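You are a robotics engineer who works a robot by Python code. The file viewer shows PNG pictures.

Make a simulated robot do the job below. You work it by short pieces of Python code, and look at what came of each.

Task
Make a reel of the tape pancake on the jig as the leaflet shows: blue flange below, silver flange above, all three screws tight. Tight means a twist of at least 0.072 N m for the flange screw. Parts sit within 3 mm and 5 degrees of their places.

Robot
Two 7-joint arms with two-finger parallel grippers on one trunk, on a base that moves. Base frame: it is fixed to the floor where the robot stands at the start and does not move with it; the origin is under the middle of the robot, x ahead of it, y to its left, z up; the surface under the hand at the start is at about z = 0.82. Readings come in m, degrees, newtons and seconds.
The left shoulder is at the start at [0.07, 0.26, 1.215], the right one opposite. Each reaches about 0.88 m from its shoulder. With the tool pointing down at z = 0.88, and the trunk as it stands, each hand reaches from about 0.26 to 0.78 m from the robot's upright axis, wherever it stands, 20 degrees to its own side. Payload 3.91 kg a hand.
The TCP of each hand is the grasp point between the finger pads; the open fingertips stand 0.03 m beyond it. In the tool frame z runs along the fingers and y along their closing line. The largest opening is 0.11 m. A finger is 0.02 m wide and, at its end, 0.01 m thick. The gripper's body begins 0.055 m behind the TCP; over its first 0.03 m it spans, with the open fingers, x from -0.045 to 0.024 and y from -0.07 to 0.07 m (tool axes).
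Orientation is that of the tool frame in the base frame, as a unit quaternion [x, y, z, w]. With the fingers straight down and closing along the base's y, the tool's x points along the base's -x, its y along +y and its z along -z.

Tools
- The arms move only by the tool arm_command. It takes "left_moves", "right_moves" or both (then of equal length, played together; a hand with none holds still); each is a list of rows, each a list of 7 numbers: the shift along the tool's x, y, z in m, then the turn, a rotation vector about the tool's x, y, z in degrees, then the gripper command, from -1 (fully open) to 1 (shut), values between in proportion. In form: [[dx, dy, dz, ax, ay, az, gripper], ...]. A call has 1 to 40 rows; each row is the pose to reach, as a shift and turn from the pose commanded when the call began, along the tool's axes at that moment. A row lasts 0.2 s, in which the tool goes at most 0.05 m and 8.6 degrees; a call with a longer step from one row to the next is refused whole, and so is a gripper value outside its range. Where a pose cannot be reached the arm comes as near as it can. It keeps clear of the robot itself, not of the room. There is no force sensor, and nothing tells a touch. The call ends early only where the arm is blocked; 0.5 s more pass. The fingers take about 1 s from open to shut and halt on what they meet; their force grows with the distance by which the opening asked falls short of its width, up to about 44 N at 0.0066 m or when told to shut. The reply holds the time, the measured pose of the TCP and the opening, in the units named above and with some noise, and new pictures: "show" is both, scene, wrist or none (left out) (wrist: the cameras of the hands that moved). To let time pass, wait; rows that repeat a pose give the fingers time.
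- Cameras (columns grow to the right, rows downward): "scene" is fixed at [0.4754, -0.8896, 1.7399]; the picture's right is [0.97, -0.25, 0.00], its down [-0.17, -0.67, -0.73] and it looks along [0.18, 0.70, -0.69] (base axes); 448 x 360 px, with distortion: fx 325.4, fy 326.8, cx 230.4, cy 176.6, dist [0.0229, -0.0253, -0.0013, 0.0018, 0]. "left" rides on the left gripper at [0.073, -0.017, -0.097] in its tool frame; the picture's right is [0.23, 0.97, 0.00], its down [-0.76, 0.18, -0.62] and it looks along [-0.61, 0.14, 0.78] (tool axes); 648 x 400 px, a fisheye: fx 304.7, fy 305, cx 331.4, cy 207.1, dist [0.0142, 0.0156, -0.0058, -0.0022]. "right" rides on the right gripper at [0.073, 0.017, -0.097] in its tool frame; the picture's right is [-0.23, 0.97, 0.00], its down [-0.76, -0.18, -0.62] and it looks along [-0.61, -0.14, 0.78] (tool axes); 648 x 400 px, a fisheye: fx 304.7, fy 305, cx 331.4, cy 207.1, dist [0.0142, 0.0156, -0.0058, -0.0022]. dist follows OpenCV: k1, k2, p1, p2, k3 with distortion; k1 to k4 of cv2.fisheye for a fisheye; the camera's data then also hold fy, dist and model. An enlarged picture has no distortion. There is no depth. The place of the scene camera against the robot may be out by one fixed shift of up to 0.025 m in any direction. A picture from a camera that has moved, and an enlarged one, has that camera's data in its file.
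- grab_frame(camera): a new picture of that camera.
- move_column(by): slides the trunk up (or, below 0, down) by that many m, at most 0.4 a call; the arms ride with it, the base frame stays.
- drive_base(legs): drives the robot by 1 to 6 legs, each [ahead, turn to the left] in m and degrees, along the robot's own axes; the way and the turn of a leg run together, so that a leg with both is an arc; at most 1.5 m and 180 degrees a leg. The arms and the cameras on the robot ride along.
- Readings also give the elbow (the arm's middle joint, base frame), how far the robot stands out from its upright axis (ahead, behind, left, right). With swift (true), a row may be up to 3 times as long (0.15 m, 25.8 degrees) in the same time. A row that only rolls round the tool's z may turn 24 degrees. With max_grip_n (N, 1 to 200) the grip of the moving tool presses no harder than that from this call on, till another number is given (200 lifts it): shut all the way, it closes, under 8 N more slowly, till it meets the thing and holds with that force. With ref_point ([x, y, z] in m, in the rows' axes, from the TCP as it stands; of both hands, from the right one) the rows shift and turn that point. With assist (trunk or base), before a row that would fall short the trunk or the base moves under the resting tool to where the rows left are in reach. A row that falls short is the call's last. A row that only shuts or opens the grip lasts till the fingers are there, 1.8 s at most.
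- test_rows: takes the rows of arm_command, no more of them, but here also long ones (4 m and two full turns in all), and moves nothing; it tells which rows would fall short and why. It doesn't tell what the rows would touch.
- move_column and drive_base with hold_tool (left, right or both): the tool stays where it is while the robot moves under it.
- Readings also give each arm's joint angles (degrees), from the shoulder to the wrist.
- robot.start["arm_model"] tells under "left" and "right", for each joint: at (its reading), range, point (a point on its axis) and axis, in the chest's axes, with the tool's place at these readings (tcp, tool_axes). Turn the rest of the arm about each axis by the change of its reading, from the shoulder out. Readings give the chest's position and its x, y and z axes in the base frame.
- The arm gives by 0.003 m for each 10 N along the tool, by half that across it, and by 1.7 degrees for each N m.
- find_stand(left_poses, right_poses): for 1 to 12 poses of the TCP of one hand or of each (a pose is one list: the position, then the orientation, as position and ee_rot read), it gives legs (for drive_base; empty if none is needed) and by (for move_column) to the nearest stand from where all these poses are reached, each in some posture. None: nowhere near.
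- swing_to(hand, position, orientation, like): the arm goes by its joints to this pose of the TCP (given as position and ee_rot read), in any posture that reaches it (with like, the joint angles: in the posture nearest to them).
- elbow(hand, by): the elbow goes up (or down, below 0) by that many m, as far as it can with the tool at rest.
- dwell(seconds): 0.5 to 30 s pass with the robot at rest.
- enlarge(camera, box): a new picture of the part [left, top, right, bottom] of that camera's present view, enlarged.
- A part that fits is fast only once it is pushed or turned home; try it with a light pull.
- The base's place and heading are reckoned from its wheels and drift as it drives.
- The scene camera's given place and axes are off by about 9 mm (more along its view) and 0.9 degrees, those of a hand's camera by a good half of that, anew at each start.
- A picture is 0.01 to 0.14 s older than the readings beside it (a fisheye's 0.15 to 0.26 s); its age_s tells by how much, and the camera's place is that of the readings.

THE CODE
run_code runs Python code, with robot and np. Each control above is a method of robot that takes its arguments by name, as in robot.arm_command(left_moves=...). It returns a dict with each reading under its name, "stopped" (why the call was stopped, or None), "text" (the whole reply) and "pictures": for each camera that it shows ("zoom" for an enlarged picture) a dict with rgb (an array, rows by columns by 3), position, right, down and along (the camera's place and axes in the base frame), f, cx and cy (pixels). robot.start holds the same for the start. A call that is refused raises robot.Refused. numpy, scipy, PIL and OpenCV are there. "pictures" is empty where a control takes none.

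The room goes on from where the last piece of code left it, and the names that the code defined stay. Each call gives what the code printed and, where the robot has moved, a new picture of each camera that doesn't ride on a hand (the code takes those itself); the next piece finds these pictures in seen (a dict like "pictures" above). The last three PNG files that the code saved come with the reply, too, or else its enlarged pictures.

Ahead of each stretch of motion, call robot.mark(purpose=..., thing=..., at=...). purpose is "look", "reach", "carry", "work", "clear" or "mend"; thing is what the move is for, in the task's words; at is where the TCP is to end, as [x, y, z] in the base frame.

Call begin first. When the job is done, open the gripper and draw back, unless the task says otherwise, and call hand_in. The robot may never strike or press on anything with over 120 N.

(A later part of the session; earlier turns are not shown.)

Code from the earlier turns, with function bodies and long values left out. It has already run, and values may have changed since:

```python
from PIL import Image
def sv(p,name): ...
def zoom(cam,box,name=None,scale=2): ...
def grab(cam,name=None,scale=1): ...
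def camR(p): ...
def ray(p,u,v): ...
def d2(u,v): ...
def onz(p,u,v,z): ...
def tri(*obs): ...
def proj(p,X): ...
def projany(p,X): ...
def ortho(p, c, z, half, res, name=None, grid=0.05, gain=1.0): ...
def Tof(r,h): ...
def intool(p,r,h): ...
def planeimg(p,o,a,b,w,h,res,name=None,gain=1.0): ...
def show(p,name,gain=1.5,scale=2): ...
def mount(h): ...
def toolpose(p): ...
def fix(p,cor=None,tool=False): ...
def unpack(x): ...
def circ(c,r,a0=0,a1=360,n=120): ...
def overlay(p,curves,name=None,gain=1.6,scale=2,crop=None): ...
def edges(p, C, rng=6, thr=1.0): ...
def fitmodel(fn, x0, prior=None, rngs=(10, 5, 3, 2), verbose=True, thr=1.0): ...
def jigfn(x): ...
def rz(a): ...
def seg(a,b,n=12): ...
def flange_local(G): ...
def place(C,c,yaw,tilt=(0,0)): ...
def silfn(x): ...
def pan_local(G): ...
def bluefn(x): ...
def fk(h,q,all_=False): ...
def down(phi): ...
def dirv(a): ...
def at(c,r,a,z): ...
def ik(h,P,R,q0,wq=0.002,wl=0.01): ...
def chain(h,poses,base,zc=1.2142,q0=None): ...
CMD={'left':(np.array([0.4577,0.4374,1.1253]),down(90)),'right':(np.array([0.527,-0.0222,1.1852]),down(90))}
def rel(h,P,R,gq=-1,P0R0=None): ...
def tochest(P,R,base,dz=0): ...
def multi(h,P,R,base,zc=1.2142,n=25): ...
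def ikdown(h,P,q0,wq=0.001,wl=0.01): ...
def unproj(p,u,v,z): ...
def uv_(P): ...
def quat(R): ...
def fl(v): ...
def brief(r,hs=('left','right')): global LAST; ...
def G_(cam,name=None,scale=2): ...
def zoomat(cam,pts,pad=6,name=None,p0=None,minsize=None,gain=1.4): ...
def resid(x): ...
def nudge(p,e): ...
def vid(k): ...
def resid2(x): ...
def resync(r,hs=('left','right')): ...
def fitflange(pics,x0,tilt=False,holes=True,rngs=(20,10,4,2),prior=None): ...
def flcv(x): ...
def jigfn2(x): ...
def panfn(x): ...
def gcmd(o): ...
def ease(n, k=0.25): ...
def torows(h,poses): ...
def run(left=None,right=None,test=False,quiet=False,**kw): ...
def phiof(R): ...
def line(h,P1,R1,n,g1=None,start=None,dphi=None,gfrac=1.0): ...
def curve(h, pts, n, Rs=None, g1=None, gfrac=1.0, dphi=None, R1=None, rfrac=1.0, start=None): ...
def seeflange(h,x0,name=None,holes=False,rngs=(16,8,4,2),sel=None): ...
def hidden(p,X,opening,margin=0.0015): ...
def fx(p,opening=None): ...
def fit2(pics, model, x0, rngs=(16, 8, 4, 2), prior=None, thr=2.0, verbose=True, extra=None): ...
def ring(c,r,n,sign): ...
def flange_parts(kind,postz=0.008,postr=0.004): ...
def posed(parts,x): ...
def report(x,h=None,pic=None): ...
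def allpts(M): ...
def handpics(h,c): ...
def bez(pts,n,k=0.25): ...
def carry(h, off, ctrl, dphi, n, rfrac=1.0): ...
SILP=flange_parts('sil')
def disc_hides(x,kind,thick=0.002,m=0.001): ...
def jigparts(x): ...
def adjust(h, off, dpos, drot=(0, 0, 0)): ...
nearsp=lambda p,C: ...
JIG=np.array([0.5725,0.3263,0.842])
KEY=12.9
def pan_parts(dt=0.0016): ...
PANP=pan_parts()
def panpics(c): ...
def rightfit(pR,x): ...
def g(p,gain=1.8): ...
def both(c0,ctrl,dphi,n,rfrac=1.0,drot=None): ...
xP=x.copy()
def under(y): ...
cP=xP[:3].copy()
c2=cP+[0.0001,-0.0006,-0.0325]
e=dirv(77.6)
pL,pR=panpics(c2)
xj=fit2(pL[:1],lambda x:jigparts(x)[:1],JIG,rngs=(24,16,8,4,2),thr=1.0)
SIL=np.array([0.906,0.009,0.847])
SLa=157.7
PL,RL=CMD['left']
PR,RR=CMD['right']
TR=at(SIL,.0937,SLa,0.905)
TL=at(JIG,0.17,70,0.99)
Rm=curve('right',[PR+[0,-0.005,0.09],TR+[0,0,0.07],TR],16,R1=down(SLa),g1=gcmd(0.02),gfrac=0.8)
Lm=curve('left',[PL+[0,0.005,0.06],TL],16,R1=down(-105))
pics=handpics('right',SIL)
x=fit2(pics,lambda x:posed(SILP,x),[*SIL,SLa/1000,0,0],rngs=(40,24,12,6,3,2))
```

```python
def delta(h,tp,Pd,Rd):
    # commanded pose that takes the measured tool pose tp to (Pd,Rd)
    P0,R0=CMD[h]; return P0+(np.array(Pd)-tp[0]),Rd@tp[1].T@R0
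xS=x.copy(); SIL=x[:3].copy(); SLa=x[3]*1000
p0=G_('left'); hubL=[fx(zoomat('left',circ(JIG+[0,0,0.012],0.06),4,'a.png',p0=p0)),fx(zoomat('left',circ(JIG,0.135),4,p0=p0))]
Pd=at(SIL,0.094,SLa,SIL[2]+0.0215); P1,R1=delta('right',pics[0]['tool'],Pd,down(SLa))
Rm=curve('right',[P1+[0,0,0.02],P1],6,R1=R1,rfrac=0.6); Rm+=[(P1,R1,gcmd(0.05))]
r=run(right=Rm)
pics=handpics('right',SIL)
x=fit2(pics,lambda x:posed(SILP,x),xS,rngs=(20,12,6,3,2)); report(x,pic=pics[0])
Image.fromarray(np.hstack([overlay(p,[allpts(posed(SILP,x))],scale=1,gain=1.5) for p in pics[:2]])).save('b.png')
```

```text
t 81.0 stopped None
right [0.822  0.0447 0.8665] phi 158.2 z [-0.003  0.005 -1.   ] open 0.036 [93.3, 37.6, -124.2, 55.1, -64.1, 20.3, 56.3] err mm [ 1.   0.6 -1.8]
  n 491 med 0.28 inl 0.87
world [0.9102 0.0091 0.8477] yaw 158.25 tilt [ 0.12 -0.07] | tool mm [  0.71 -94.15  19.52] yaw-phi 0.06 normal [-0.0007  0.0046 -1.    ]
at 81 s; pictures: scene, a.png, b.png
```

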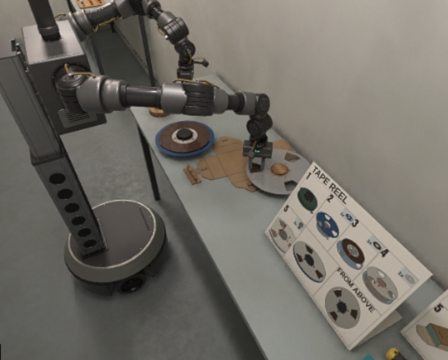

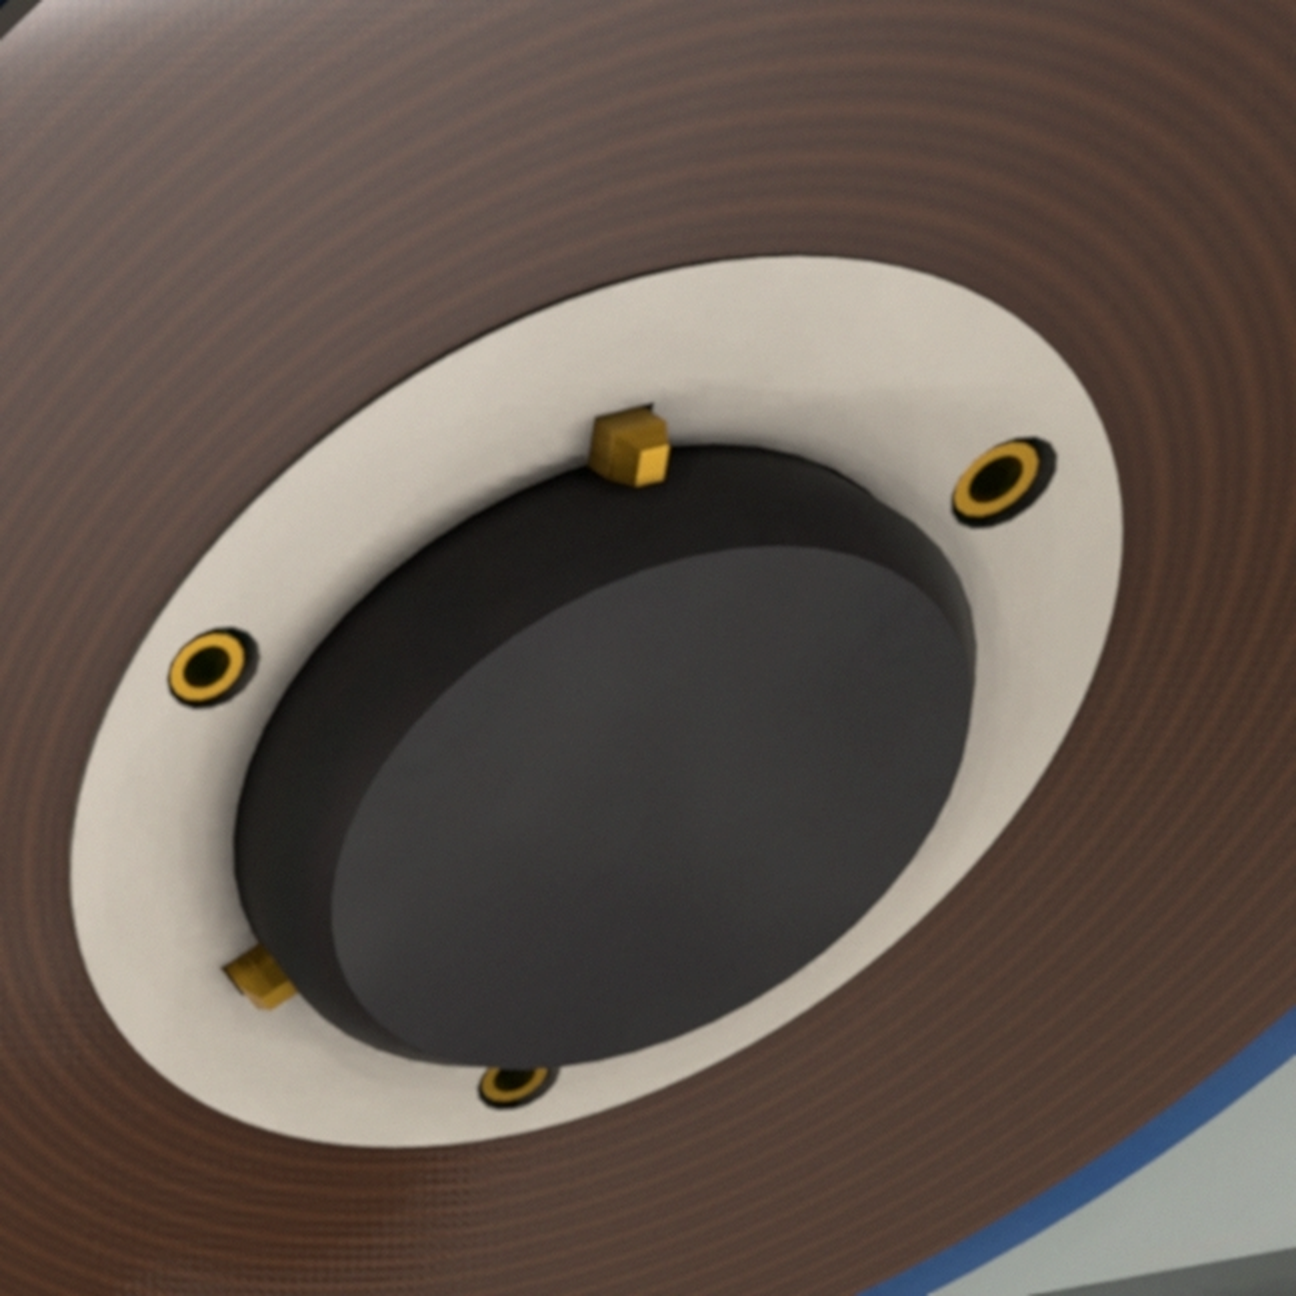

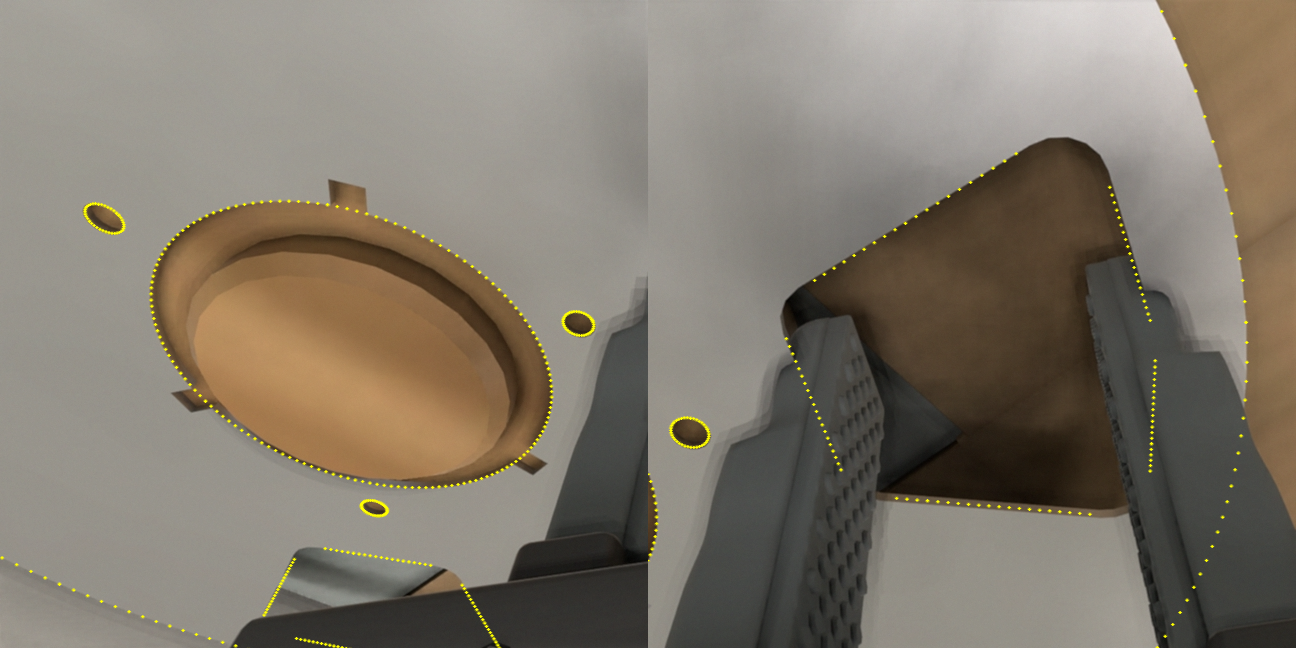

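```python
offS=np.array([0.0007,-0.0941,0.0197])
c0=CMD['right'][0]+CMD['right'][1]@offS; c1=np.array([JIG[0],JIG[1],0.883])
dphi=(KEY+180)-158.25
Rm=carry('right',offS,[c0+[0,0,0.07],c1+[0.01,-0.01,0.055],c1],dphi,22,0.9)
print(np.array([p[0]+p[1]@offS for p in Rm])[:6])
run(right=Rm,test=True)
robot.mark(purpose='carry',thing='silver flange',at=fl(at(JIG,.0941,KEY+180,0.883)))
r=run(right=Rm)
picsR=handpics('right',c1); p0=G_('left'); picsL=[fx(zoomat('left',circ(c1,0.06),4,p0=p0)),fx(zoomat('left',circ(c1,0.135),4,p0=p0))]
show(picsR[2],'c.png',1.2)
for pics in(picsR,picsL):
    x=fit2(pics,lambda x:posed(SILP,x),[*c1,(KEY+60)/1000,0,0],rngs=(30,20,10,6,3,2)); report(x,pic=pics[0])
    xj=fit2(pics[:1],lambda y:jigparts([y[0],y[1],0.842])[:1],JIG[:2],rngs=(16,8,4,2),extra=disc_hides(x,'fl'),thr=1.0); print('jig',xj,'flange-jig mm',((x[:2]-xj)*1000).round(2))
    Image.fromarray(np.hstack([overlay(p,[allpts(posed(SILP,x)),allpts(jigparts([*xj,0.842])[:1])],scale=1,gain=1.6) for p in pics[:2]])).save('a.png' if pics is picsR else 'b.png')
    if pics is picsR: xSR=x.copy()
    else: xSL=x.copy()
```

```text
[[0.9079 0.0083 0.8513]
 [0.9057 0.0104 0.8588]
 [0.8988 0.0169 0.8682]
 [0.887  0.0281 0.8775]
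 [0.8705 0.0437 0.886 ]
 [0.8502 0.0629 0.8936]]
every row is in reach
t 87.8 stopped None
right [0.4808 0.3057 0.9034] phi -167.2 z [-0.009  0.002 -1.   ] open 0.036 [99.1, 16.2, -115.5, 137.0, -67.2, -10.0, 117.3] err mm [ 0.3 -0.7  0.8]
  n 464 med 0.31 inl 0.72
world [0.5731 0.3279 0.8841] yaw 72.73 tilt [0.23 0.45] | tool mm [  0.64 -94.19  19.67] yaw-phi 0.06 normal [-0.0013  0.0019 -1.    ]
  n 89 med 0.13 inl 0.91
jig [0.5737 0.329 ] flange-jig mm [-0.63 -1.11]
  n 523 med 0.23 inl 0.9
world [0.5712 0.3256 0.884 ] yaw 72.73 tilt [0.16 0.45] | tool mm [-15.42 169.57 107.69] yaw-phi 57.84 normal [ 0.0118  0.0045 -0.9999]
  n 72 med 0.18 inl 0.9
jig [0.5723 0.3263] flange-jig mm [-1.06 -0.72]
at 88 s; pictures: scene, c.png, a.png, b.png
```

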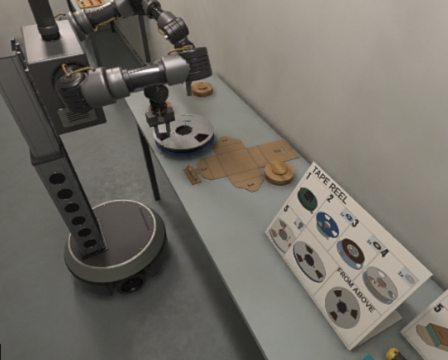

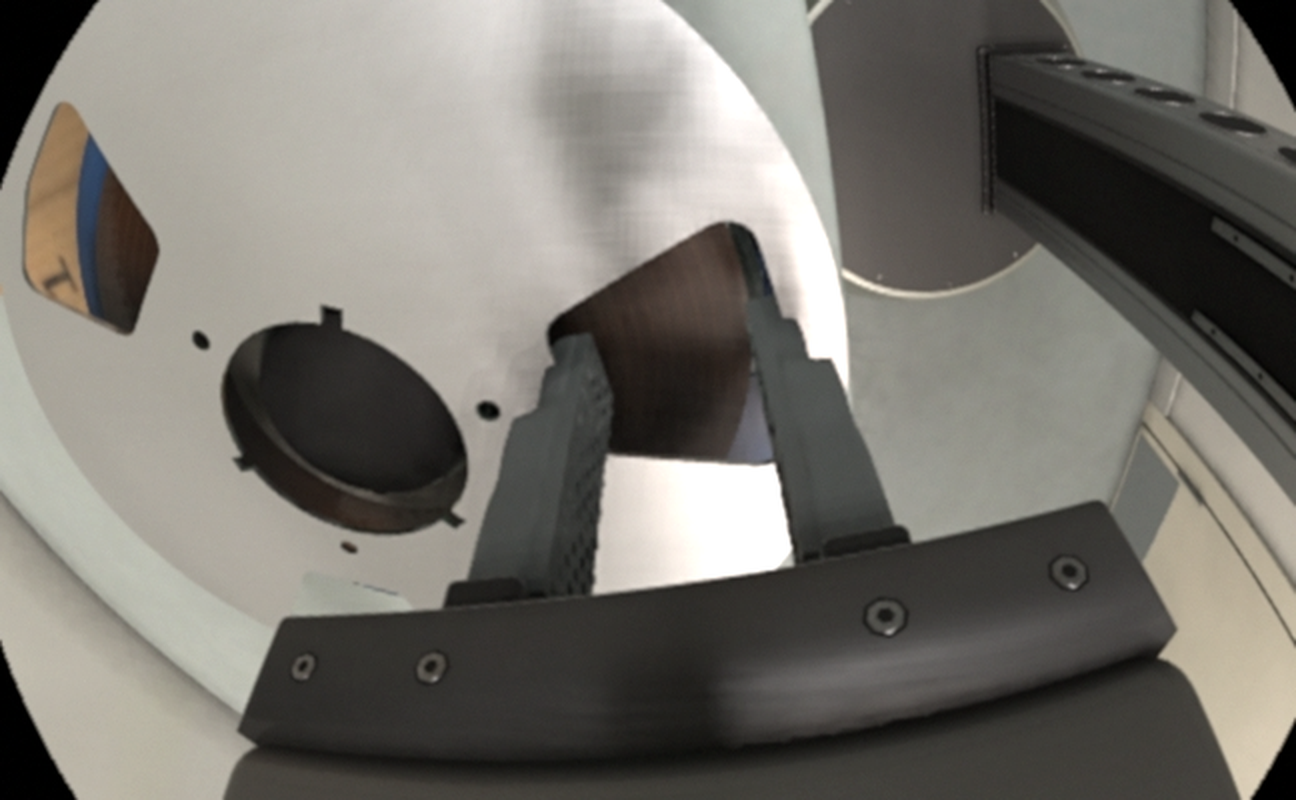

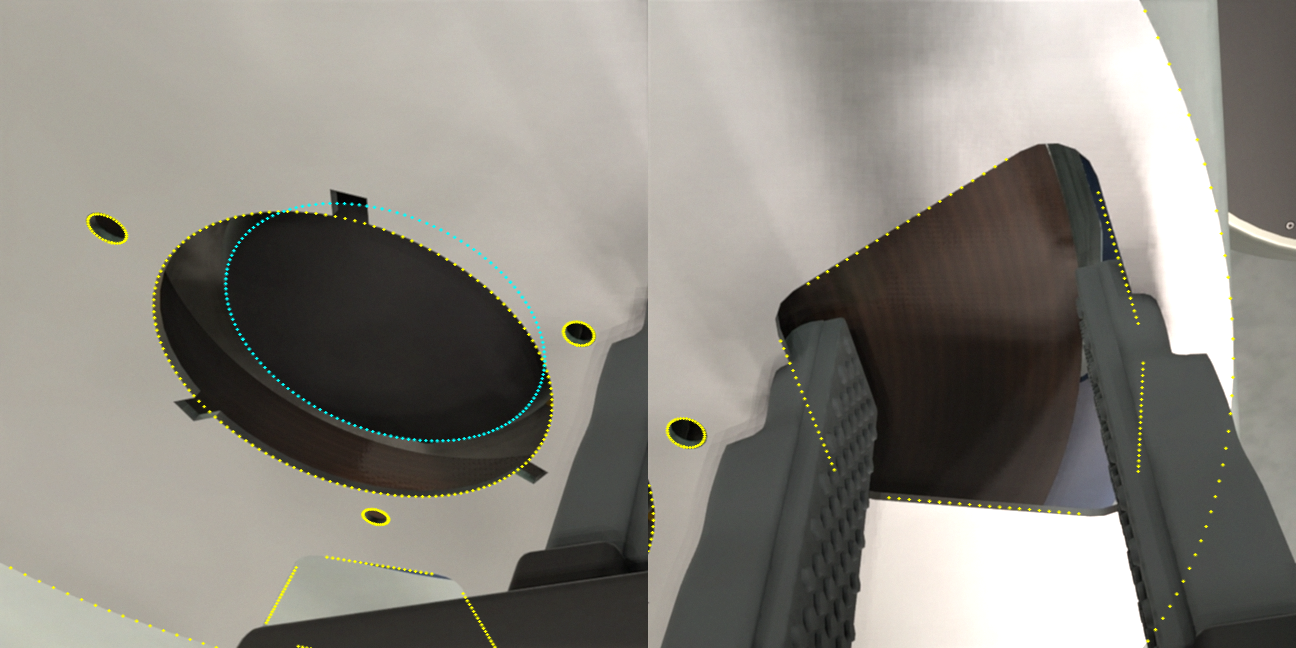

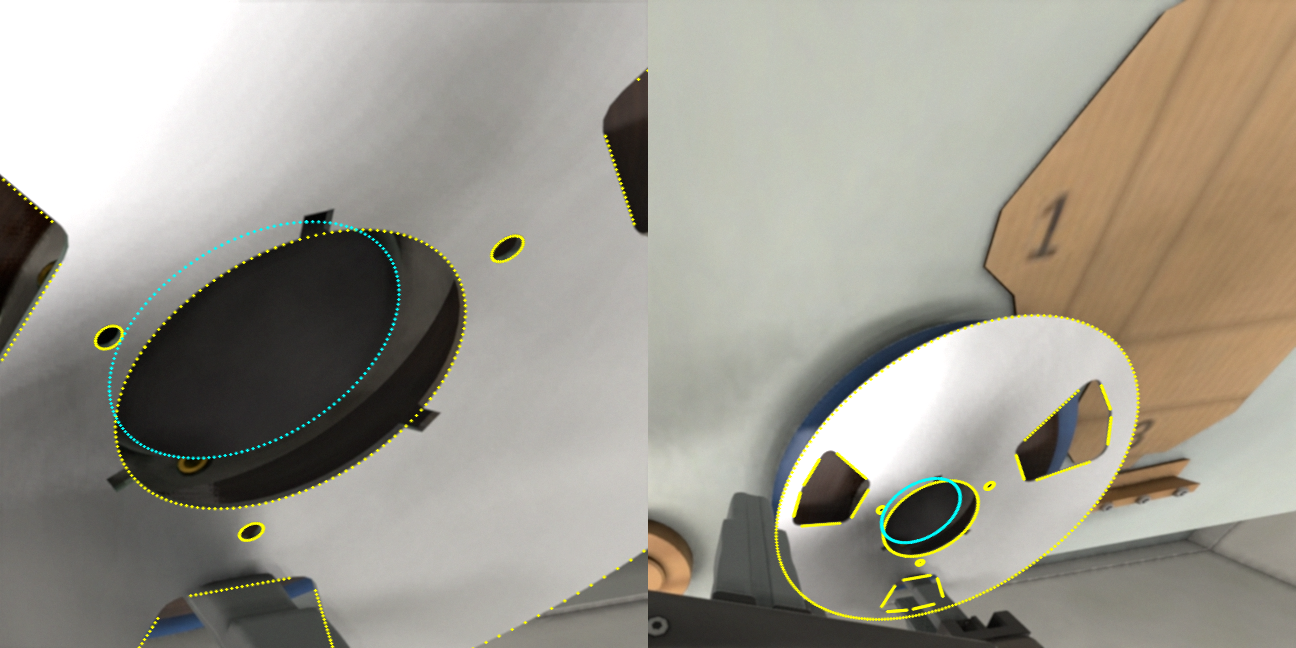

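```python
POSTS=[ring(rz(120*k)@[0.0475,0,0],rr,40,0) for k in range(3) for rr in(0.0022,)]
xpo=fit2(hubL[:1],lambda y:posed(POSTS,np.r_[y,0,0]),[0.5725,0.3265,0.8535,0.0729],rngs=(6,4,2)); print('posts',xpo)
xh=fit2(hubL,lambda x:posed(PANP[:2],x),[0.5725,0.3265,0.854,0.0729,0,0],rngs=(10,6,3,2)); report(xh)
xjl=fit2(hubL[:1],lambda x:jigparts(x)[:1],JIG,rngs=(16,8,4,2),thr=1.0); print('jig',xjl)
```

```text
n 100 med 0.43 inl 0.6
posts [0.5728 0.3271 0.8537 0.0732]
  n 12 med 0.27 inl 0.58
world [0.6607 0.4403 1.0147] yaw 42.17 tilt [-0.36  1.22]
  n 139 med 0.14 inl 0.96
jig [0.5719 0.3256 0.8408]
at 88 s; pictures: none, as the robot has not moved
```

```python
P1,R1=adjust('right',offS,[0.0010,0.0008,-0.0215],(-0.2,-0.45,0.3))
r=run(right=curve('right',[P1+[0,0,0.019],P1+[0,0,0.014],P1],9,R1=R1,rfrac=0.4))
c2=JIG+[0,0,0.021]
p0=G_('left'); picsL=[fx(zoomat('left',circ(c2,0.06),4,'a.png',p0=p0,gain=1.2)),fx(zoomat('left',circ(c2,0.135),4,p0=p0))]
picsR=handpics('right',c2); show(picsR[0],'b.png',1.2)
nearsp=lambda p,C:np.hypot(*(C[:,:2]-JIG[:2]).T)<0.04
for pics in(picsR,picsL):
    x=fit2(pics,lambda x:posed(SILP,x),[*c2,(KEY+60)/1000,0,0],rngs=(30,20,10,6,3,2),extra=nearsp); report(x,pic=pics[0])
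    xj=fit2(pics[:1],lambda x:jigparts(x)[:1],JIG,rngs=(16,8,4,2),thr=1.0); print('jig',xj,(x[:3]-xj)*1000)
```

```text
t 91.9 stopped None
right [0.4817 0.3064 0.8833] phi -166.8 z [ 0.006 -0.002 -1.   ] open 0.036 [96.2, 15.2, -117.0, 135.3, -67.8, -13.4, 116.1] err mm [ 0.2 -0.3  2.8]
  n 358 med 0.24 inl 0.8
world [0.5736 0.3272 0.865 ] yaw 73.24 tilt [-0.09 -0.36] | tool mm [  0.7  -94.22  19.73] yaw-phi 0.07 normal [-0.001  0.    -1.   ]
  n 133 med 0.12 inl 0.92
jig [0.5744 0.3267 0.8416] [-0.7096  0.5404 23.3948]
  n 405 med 0.31 inl 0.8
world [0.5714 0.3266 0.865 ] yaw 73.25 tilt [-0.22 -0.37] | tool mm [-15.44 168.31 126.93] yaw-phi 58.37 normal [-0.0034  0.0017 -1.    ]
  n 126 med 0.39 inl 0.73
jig [0.5718 0.3256 0.8413] [-0.4476  1.0612 23.7674]
at 93 s; pictures: scene, a.png, b.png
```

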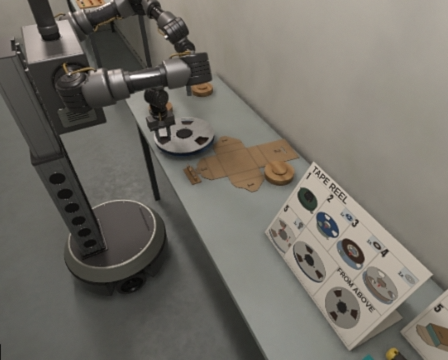

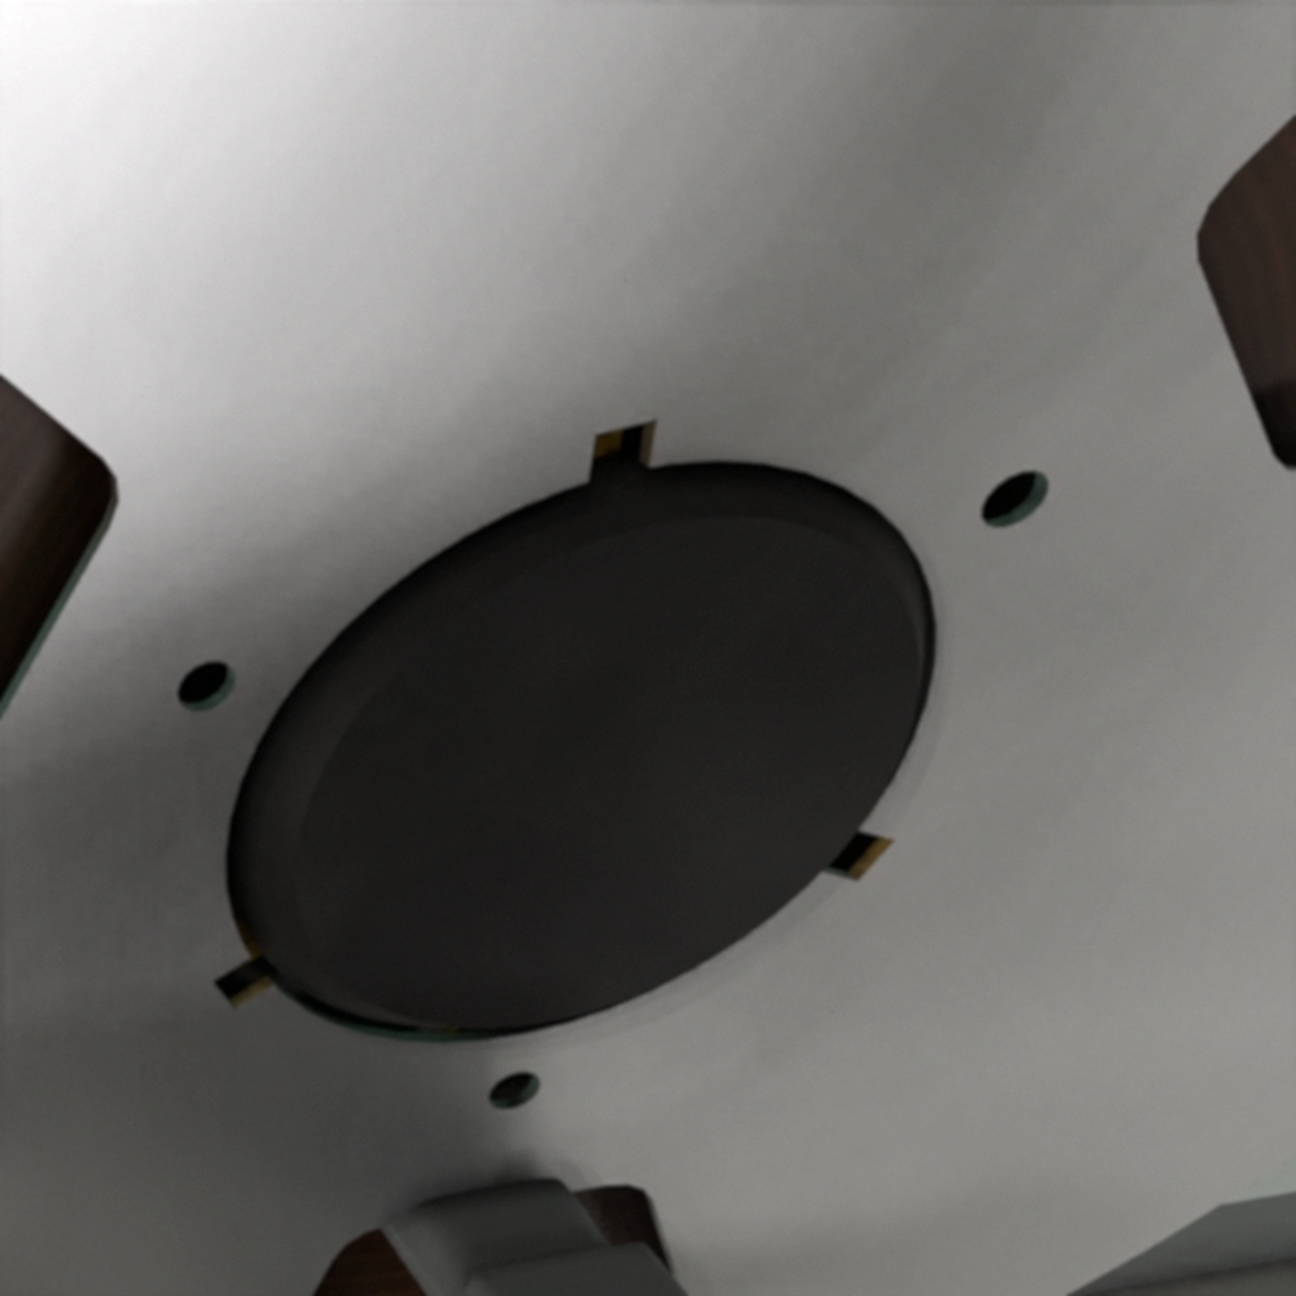

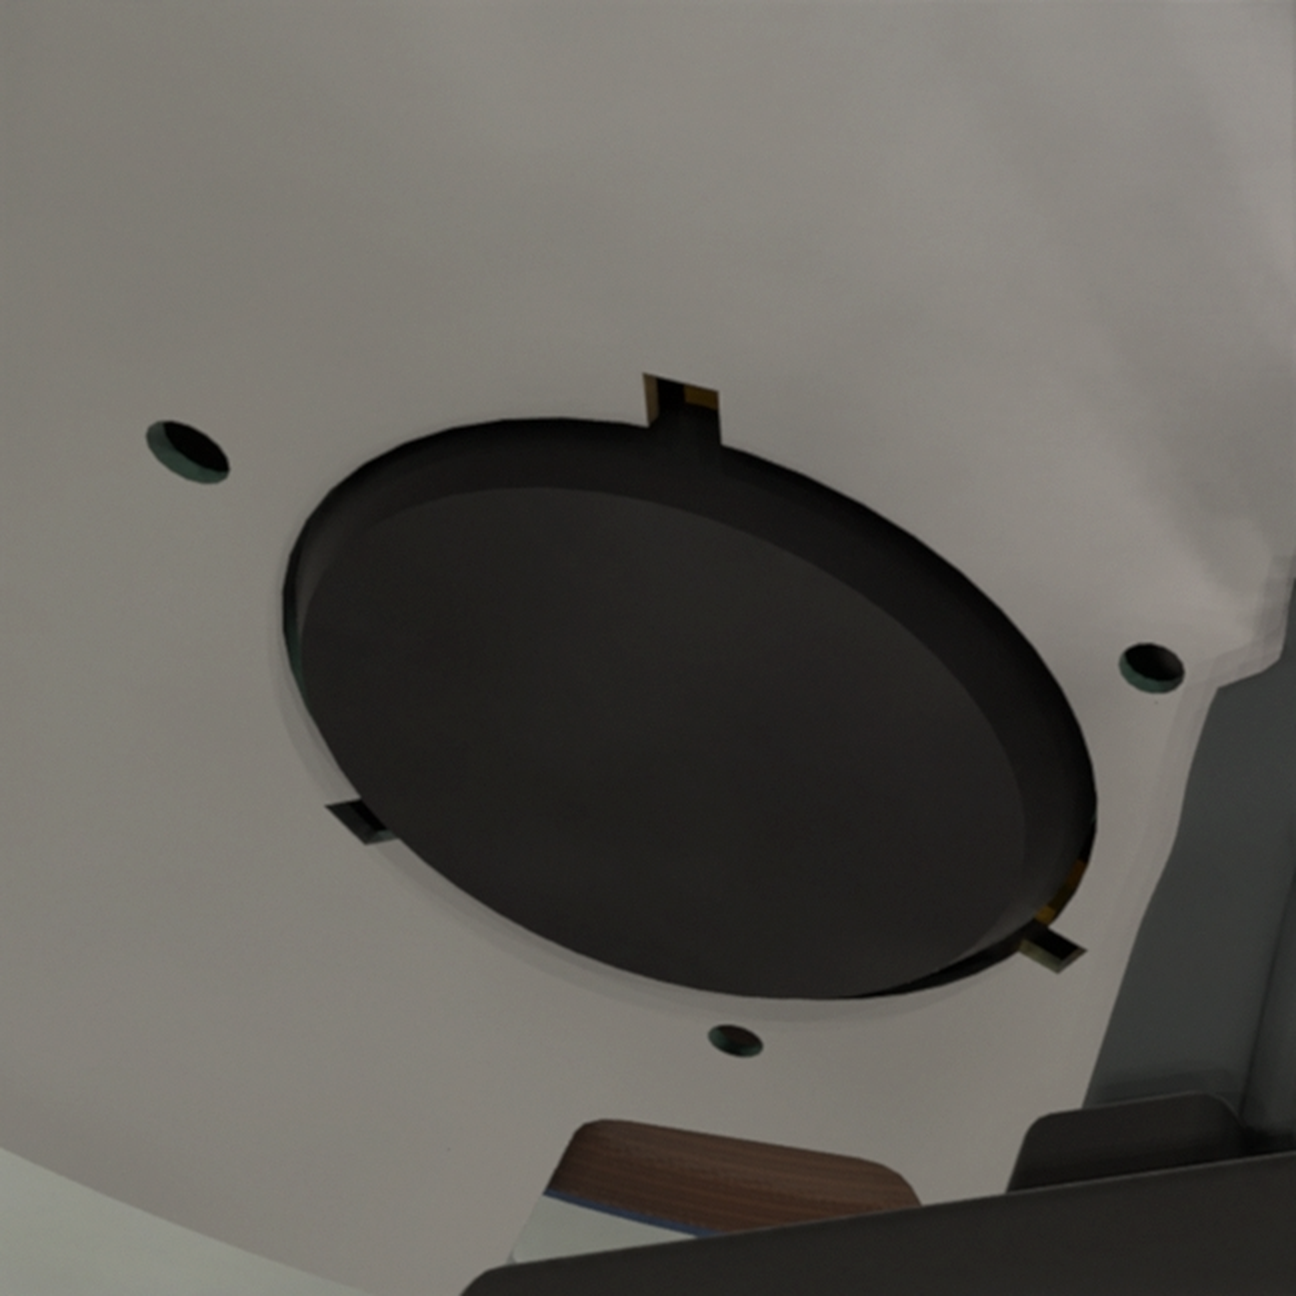

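```python
P,R=CMD['right']
robot.mark(purpose='clear',thing='silver flange',at=fl(P+[0,0,0.05]))
Rm=[(P+[0,0,0.0015],R,gcmd(0.033)),(P+[0,0,0.0015],R,gcmd(0.028)),(P+[0,0,0.0015],R,gcmd(0.022))]
Rm+=line('right',P+[0,0,0.045],R,5,start=Rm[-1])
r=run(right=Rm)
c2=JIG+[0,0,0.014]
p0=G_('left'); picsL=[fx(zoomat('left',circ(c2,0.06),4,'a.png',p0=p0,gain=1.2)),fx(zoomat('left',circ(c2,0.135),4,p0=p0))]
picsR=handpics('right',c2); show(picsR[0],'b.png',1.2)
for pics in(picsR,picsL):
    x=fit2(pics,lambda x:posed(SILP,x),[*c2,(KEY+60)/1000,0,0],rngs=(30,20,10,6,3,2),extra=nearsp); report(x,pic=pics[0])
    xj=fit2(pics[:1],lambda x:jigparts(x)[:1],JIG,rngs=(16,8,4,2),thr=1.0); print('jig',xj,(x[:3]-xj)*1000)
```

```text
t 94.8 stopped None
right [0.4813 0.3063 0.9263] phi -166.8 z [ 0.003  0.    -1.   ] open 0.0222 [102.2, 16.3, -113.3, 139.2, -68.3, -7.1, 119.2] err mm [-0.2 -0.4  0.8]
  n 470 med 0.38 inl 0.77
world [0.5733 0.326  0.8569] yaw 72.90 tilt [0.18 0.06] | tool mm [  1.15 -94.98  70.34] yaw-phi 119.74 normal [ 0.0023 -0.0035 -1.    ]
  n 145 med 0.17 inl 0.92
jig [0.573  0.3261 0.843 ] [ 0.3007 -0.0856 13.8877]
  n 444 med 0.24 inl 0.88
world [0.5725 0.3257 0.8555] yaw 72.91 tilt [0.2  0.09] | tool mm [-14.35 168.79 136.33] yaw-phi 58.03 normal [ 0.0058  0.0067 -1.    ]
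  n 141 med 0.21 inl 0.84
jig [0.5718 0.3251 0.8409] [ 0.6503  0.5511 14.5415]
at 95 s; pictures: scene, a.png, b.png
```

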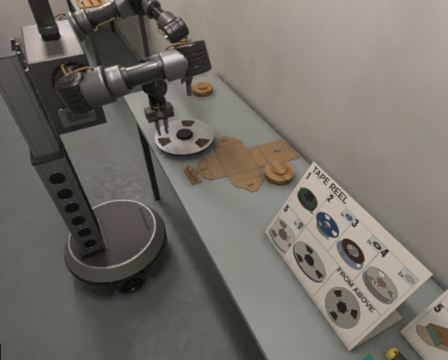

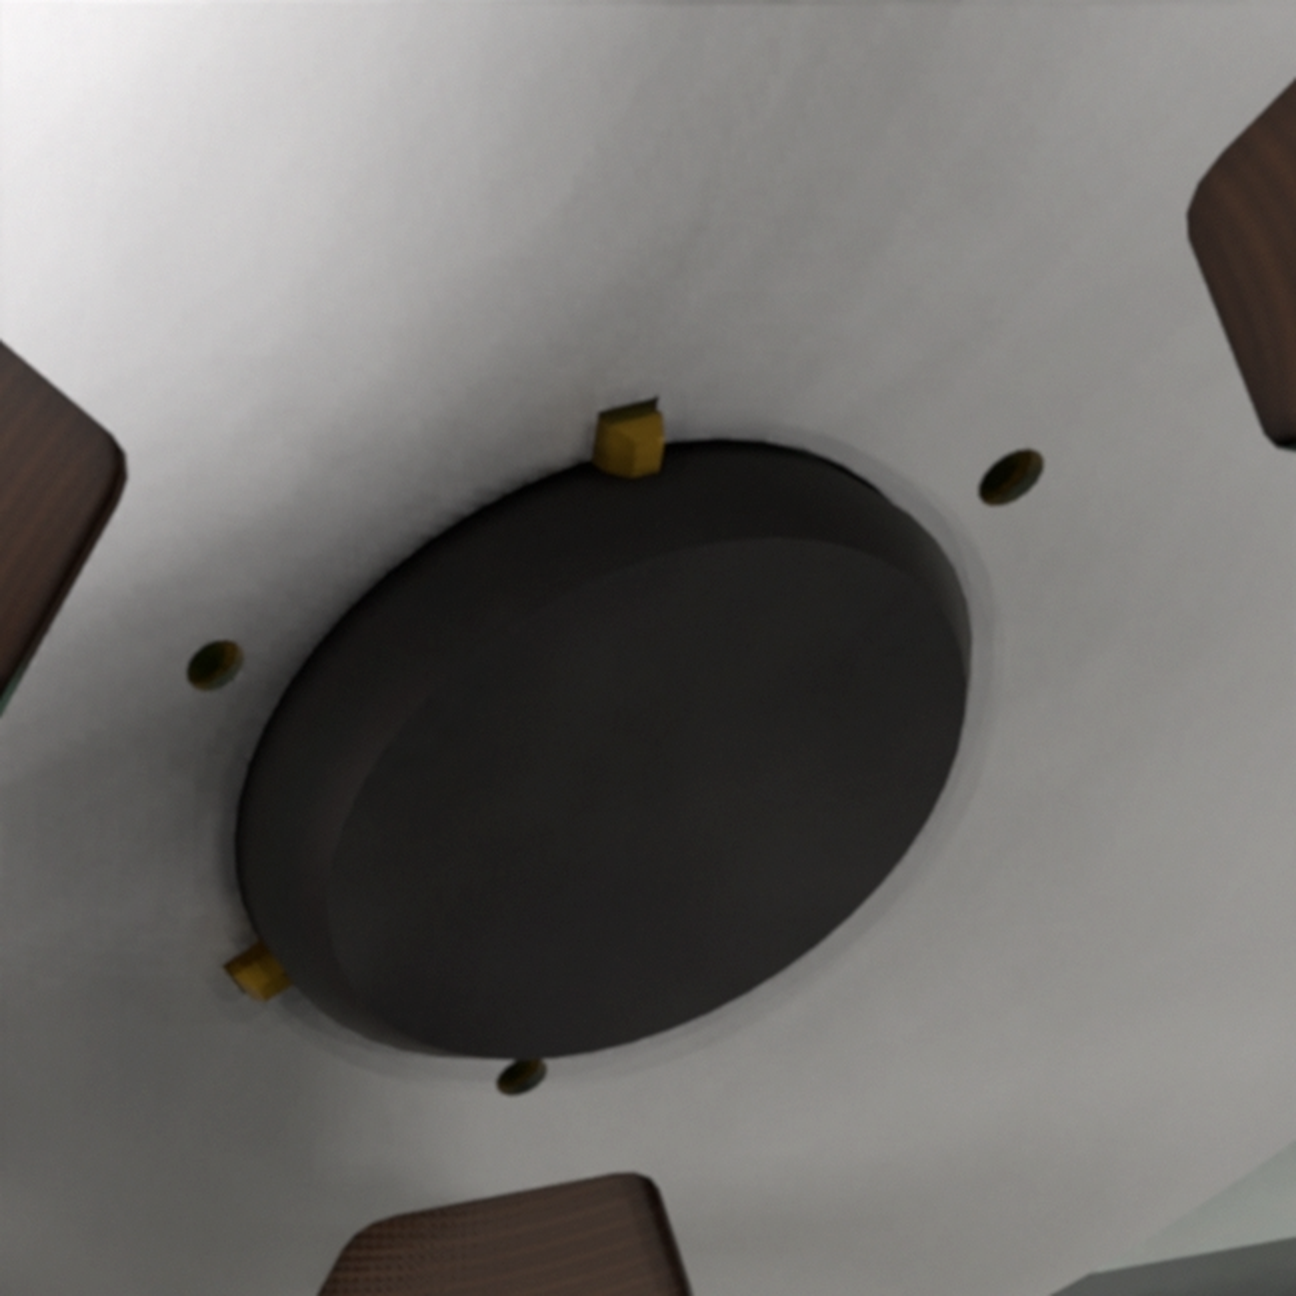

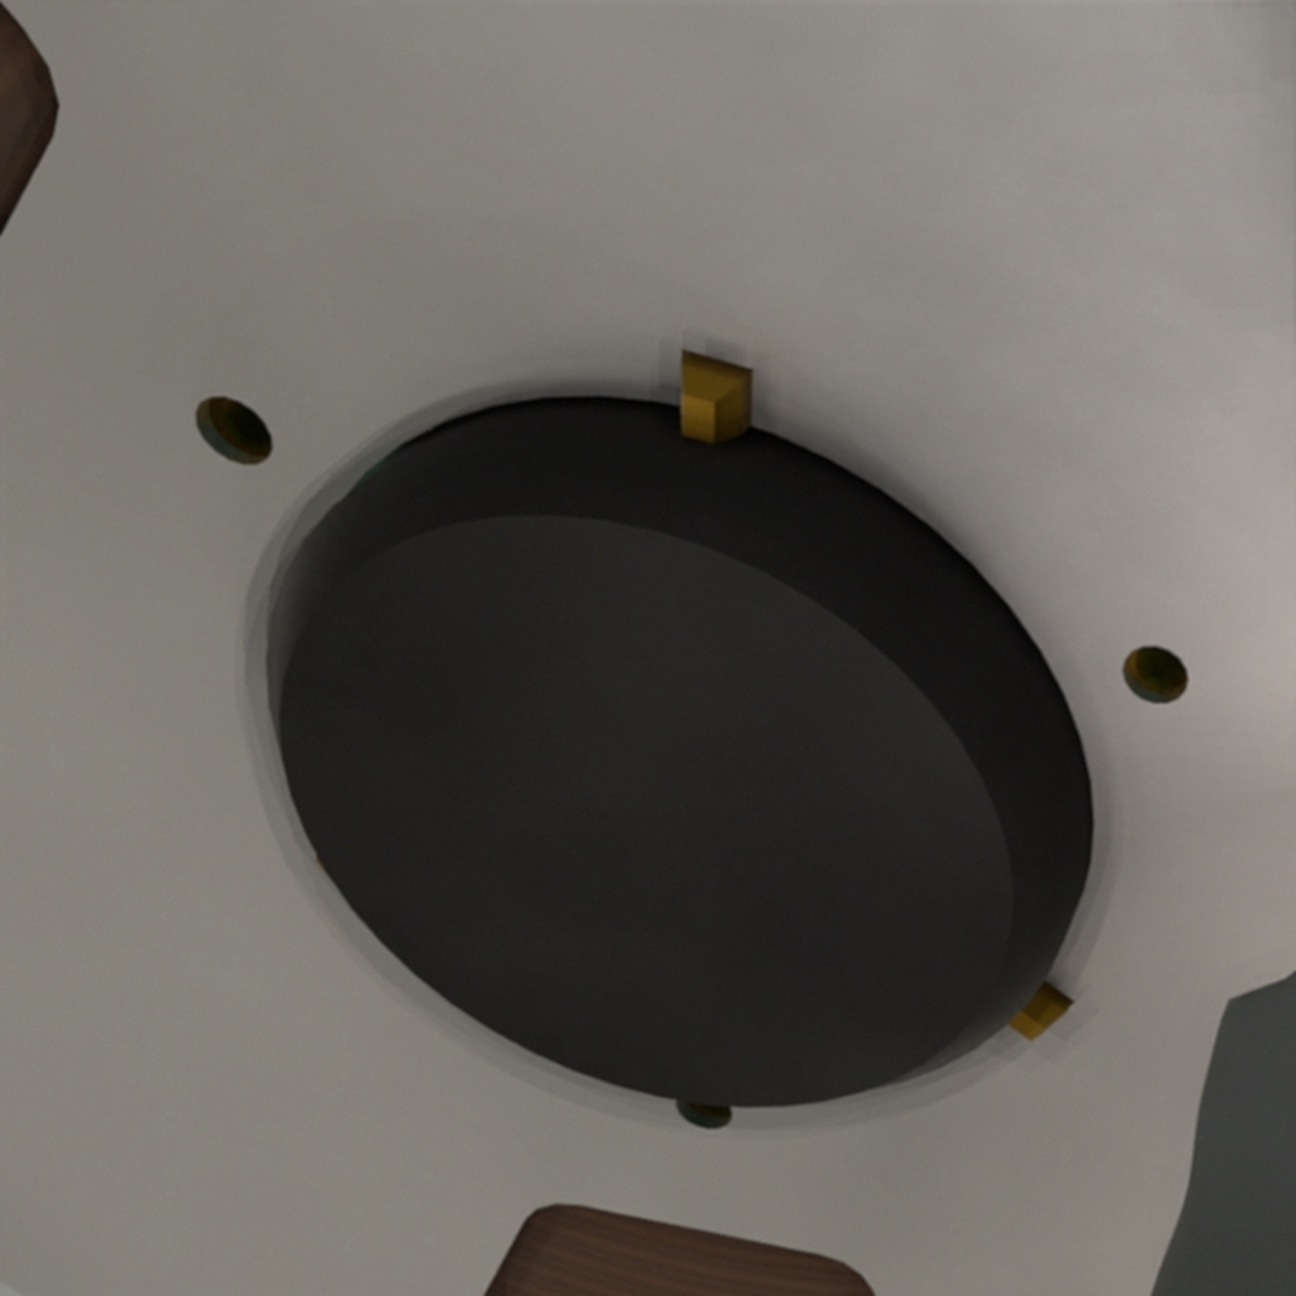

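```python
SCR=np.array([[0.5582,0.1236,0.849],[0.5649,0.0942,0.849],[0.5718,0.0649,0.849]])
phiR=-77.0
def over(P,phi,xoff,zt):  # TCP that has the point P at tool x = xoff
    R=down(phi); T=np.array(P,float)-R@[xoff,0,0]; T[2]=zt; return T,R
T,R=over(SCR[0],phiR,0.004,0.895); PR=CMD['right'][0]
robot.mark(purpose='reach',thing='flange screw',at=fl(T-[0,0,0.017]))
r=run(right=curve('right',[PR+[0.01,-0.03,0.012],T+[0,0,0.035],T],15,R1=R,g1=gcmd(0.017)))
q0=G_('right','b.png'); t,Rt=toolpose(q0)
pz=fx(zoomat('right',[SCR[0]+[0,0,dz]+0.018*dirv(a) for a in range(0,360,45) for dz in(0,0.015)],3,'a.png',p0=q0))
pw=fx(zoomat('right',np.vstack([SCR+0.012,SCR-0.012]),10,'c.png',p0=q0))
```

```text
t 98.2 stopped None
right [0.5558 0.1217 0.8943] phi -76.9 z [-0.004  0.002 -1.   ] open 0.0177 [99.2, 54.5, -118.0, 132.5, -71.1, -9.4, -14.9] err mm [ 1.5 -1.  -0.7]
at 98 s; pictures: scene, b.png, a.png, c.png
```

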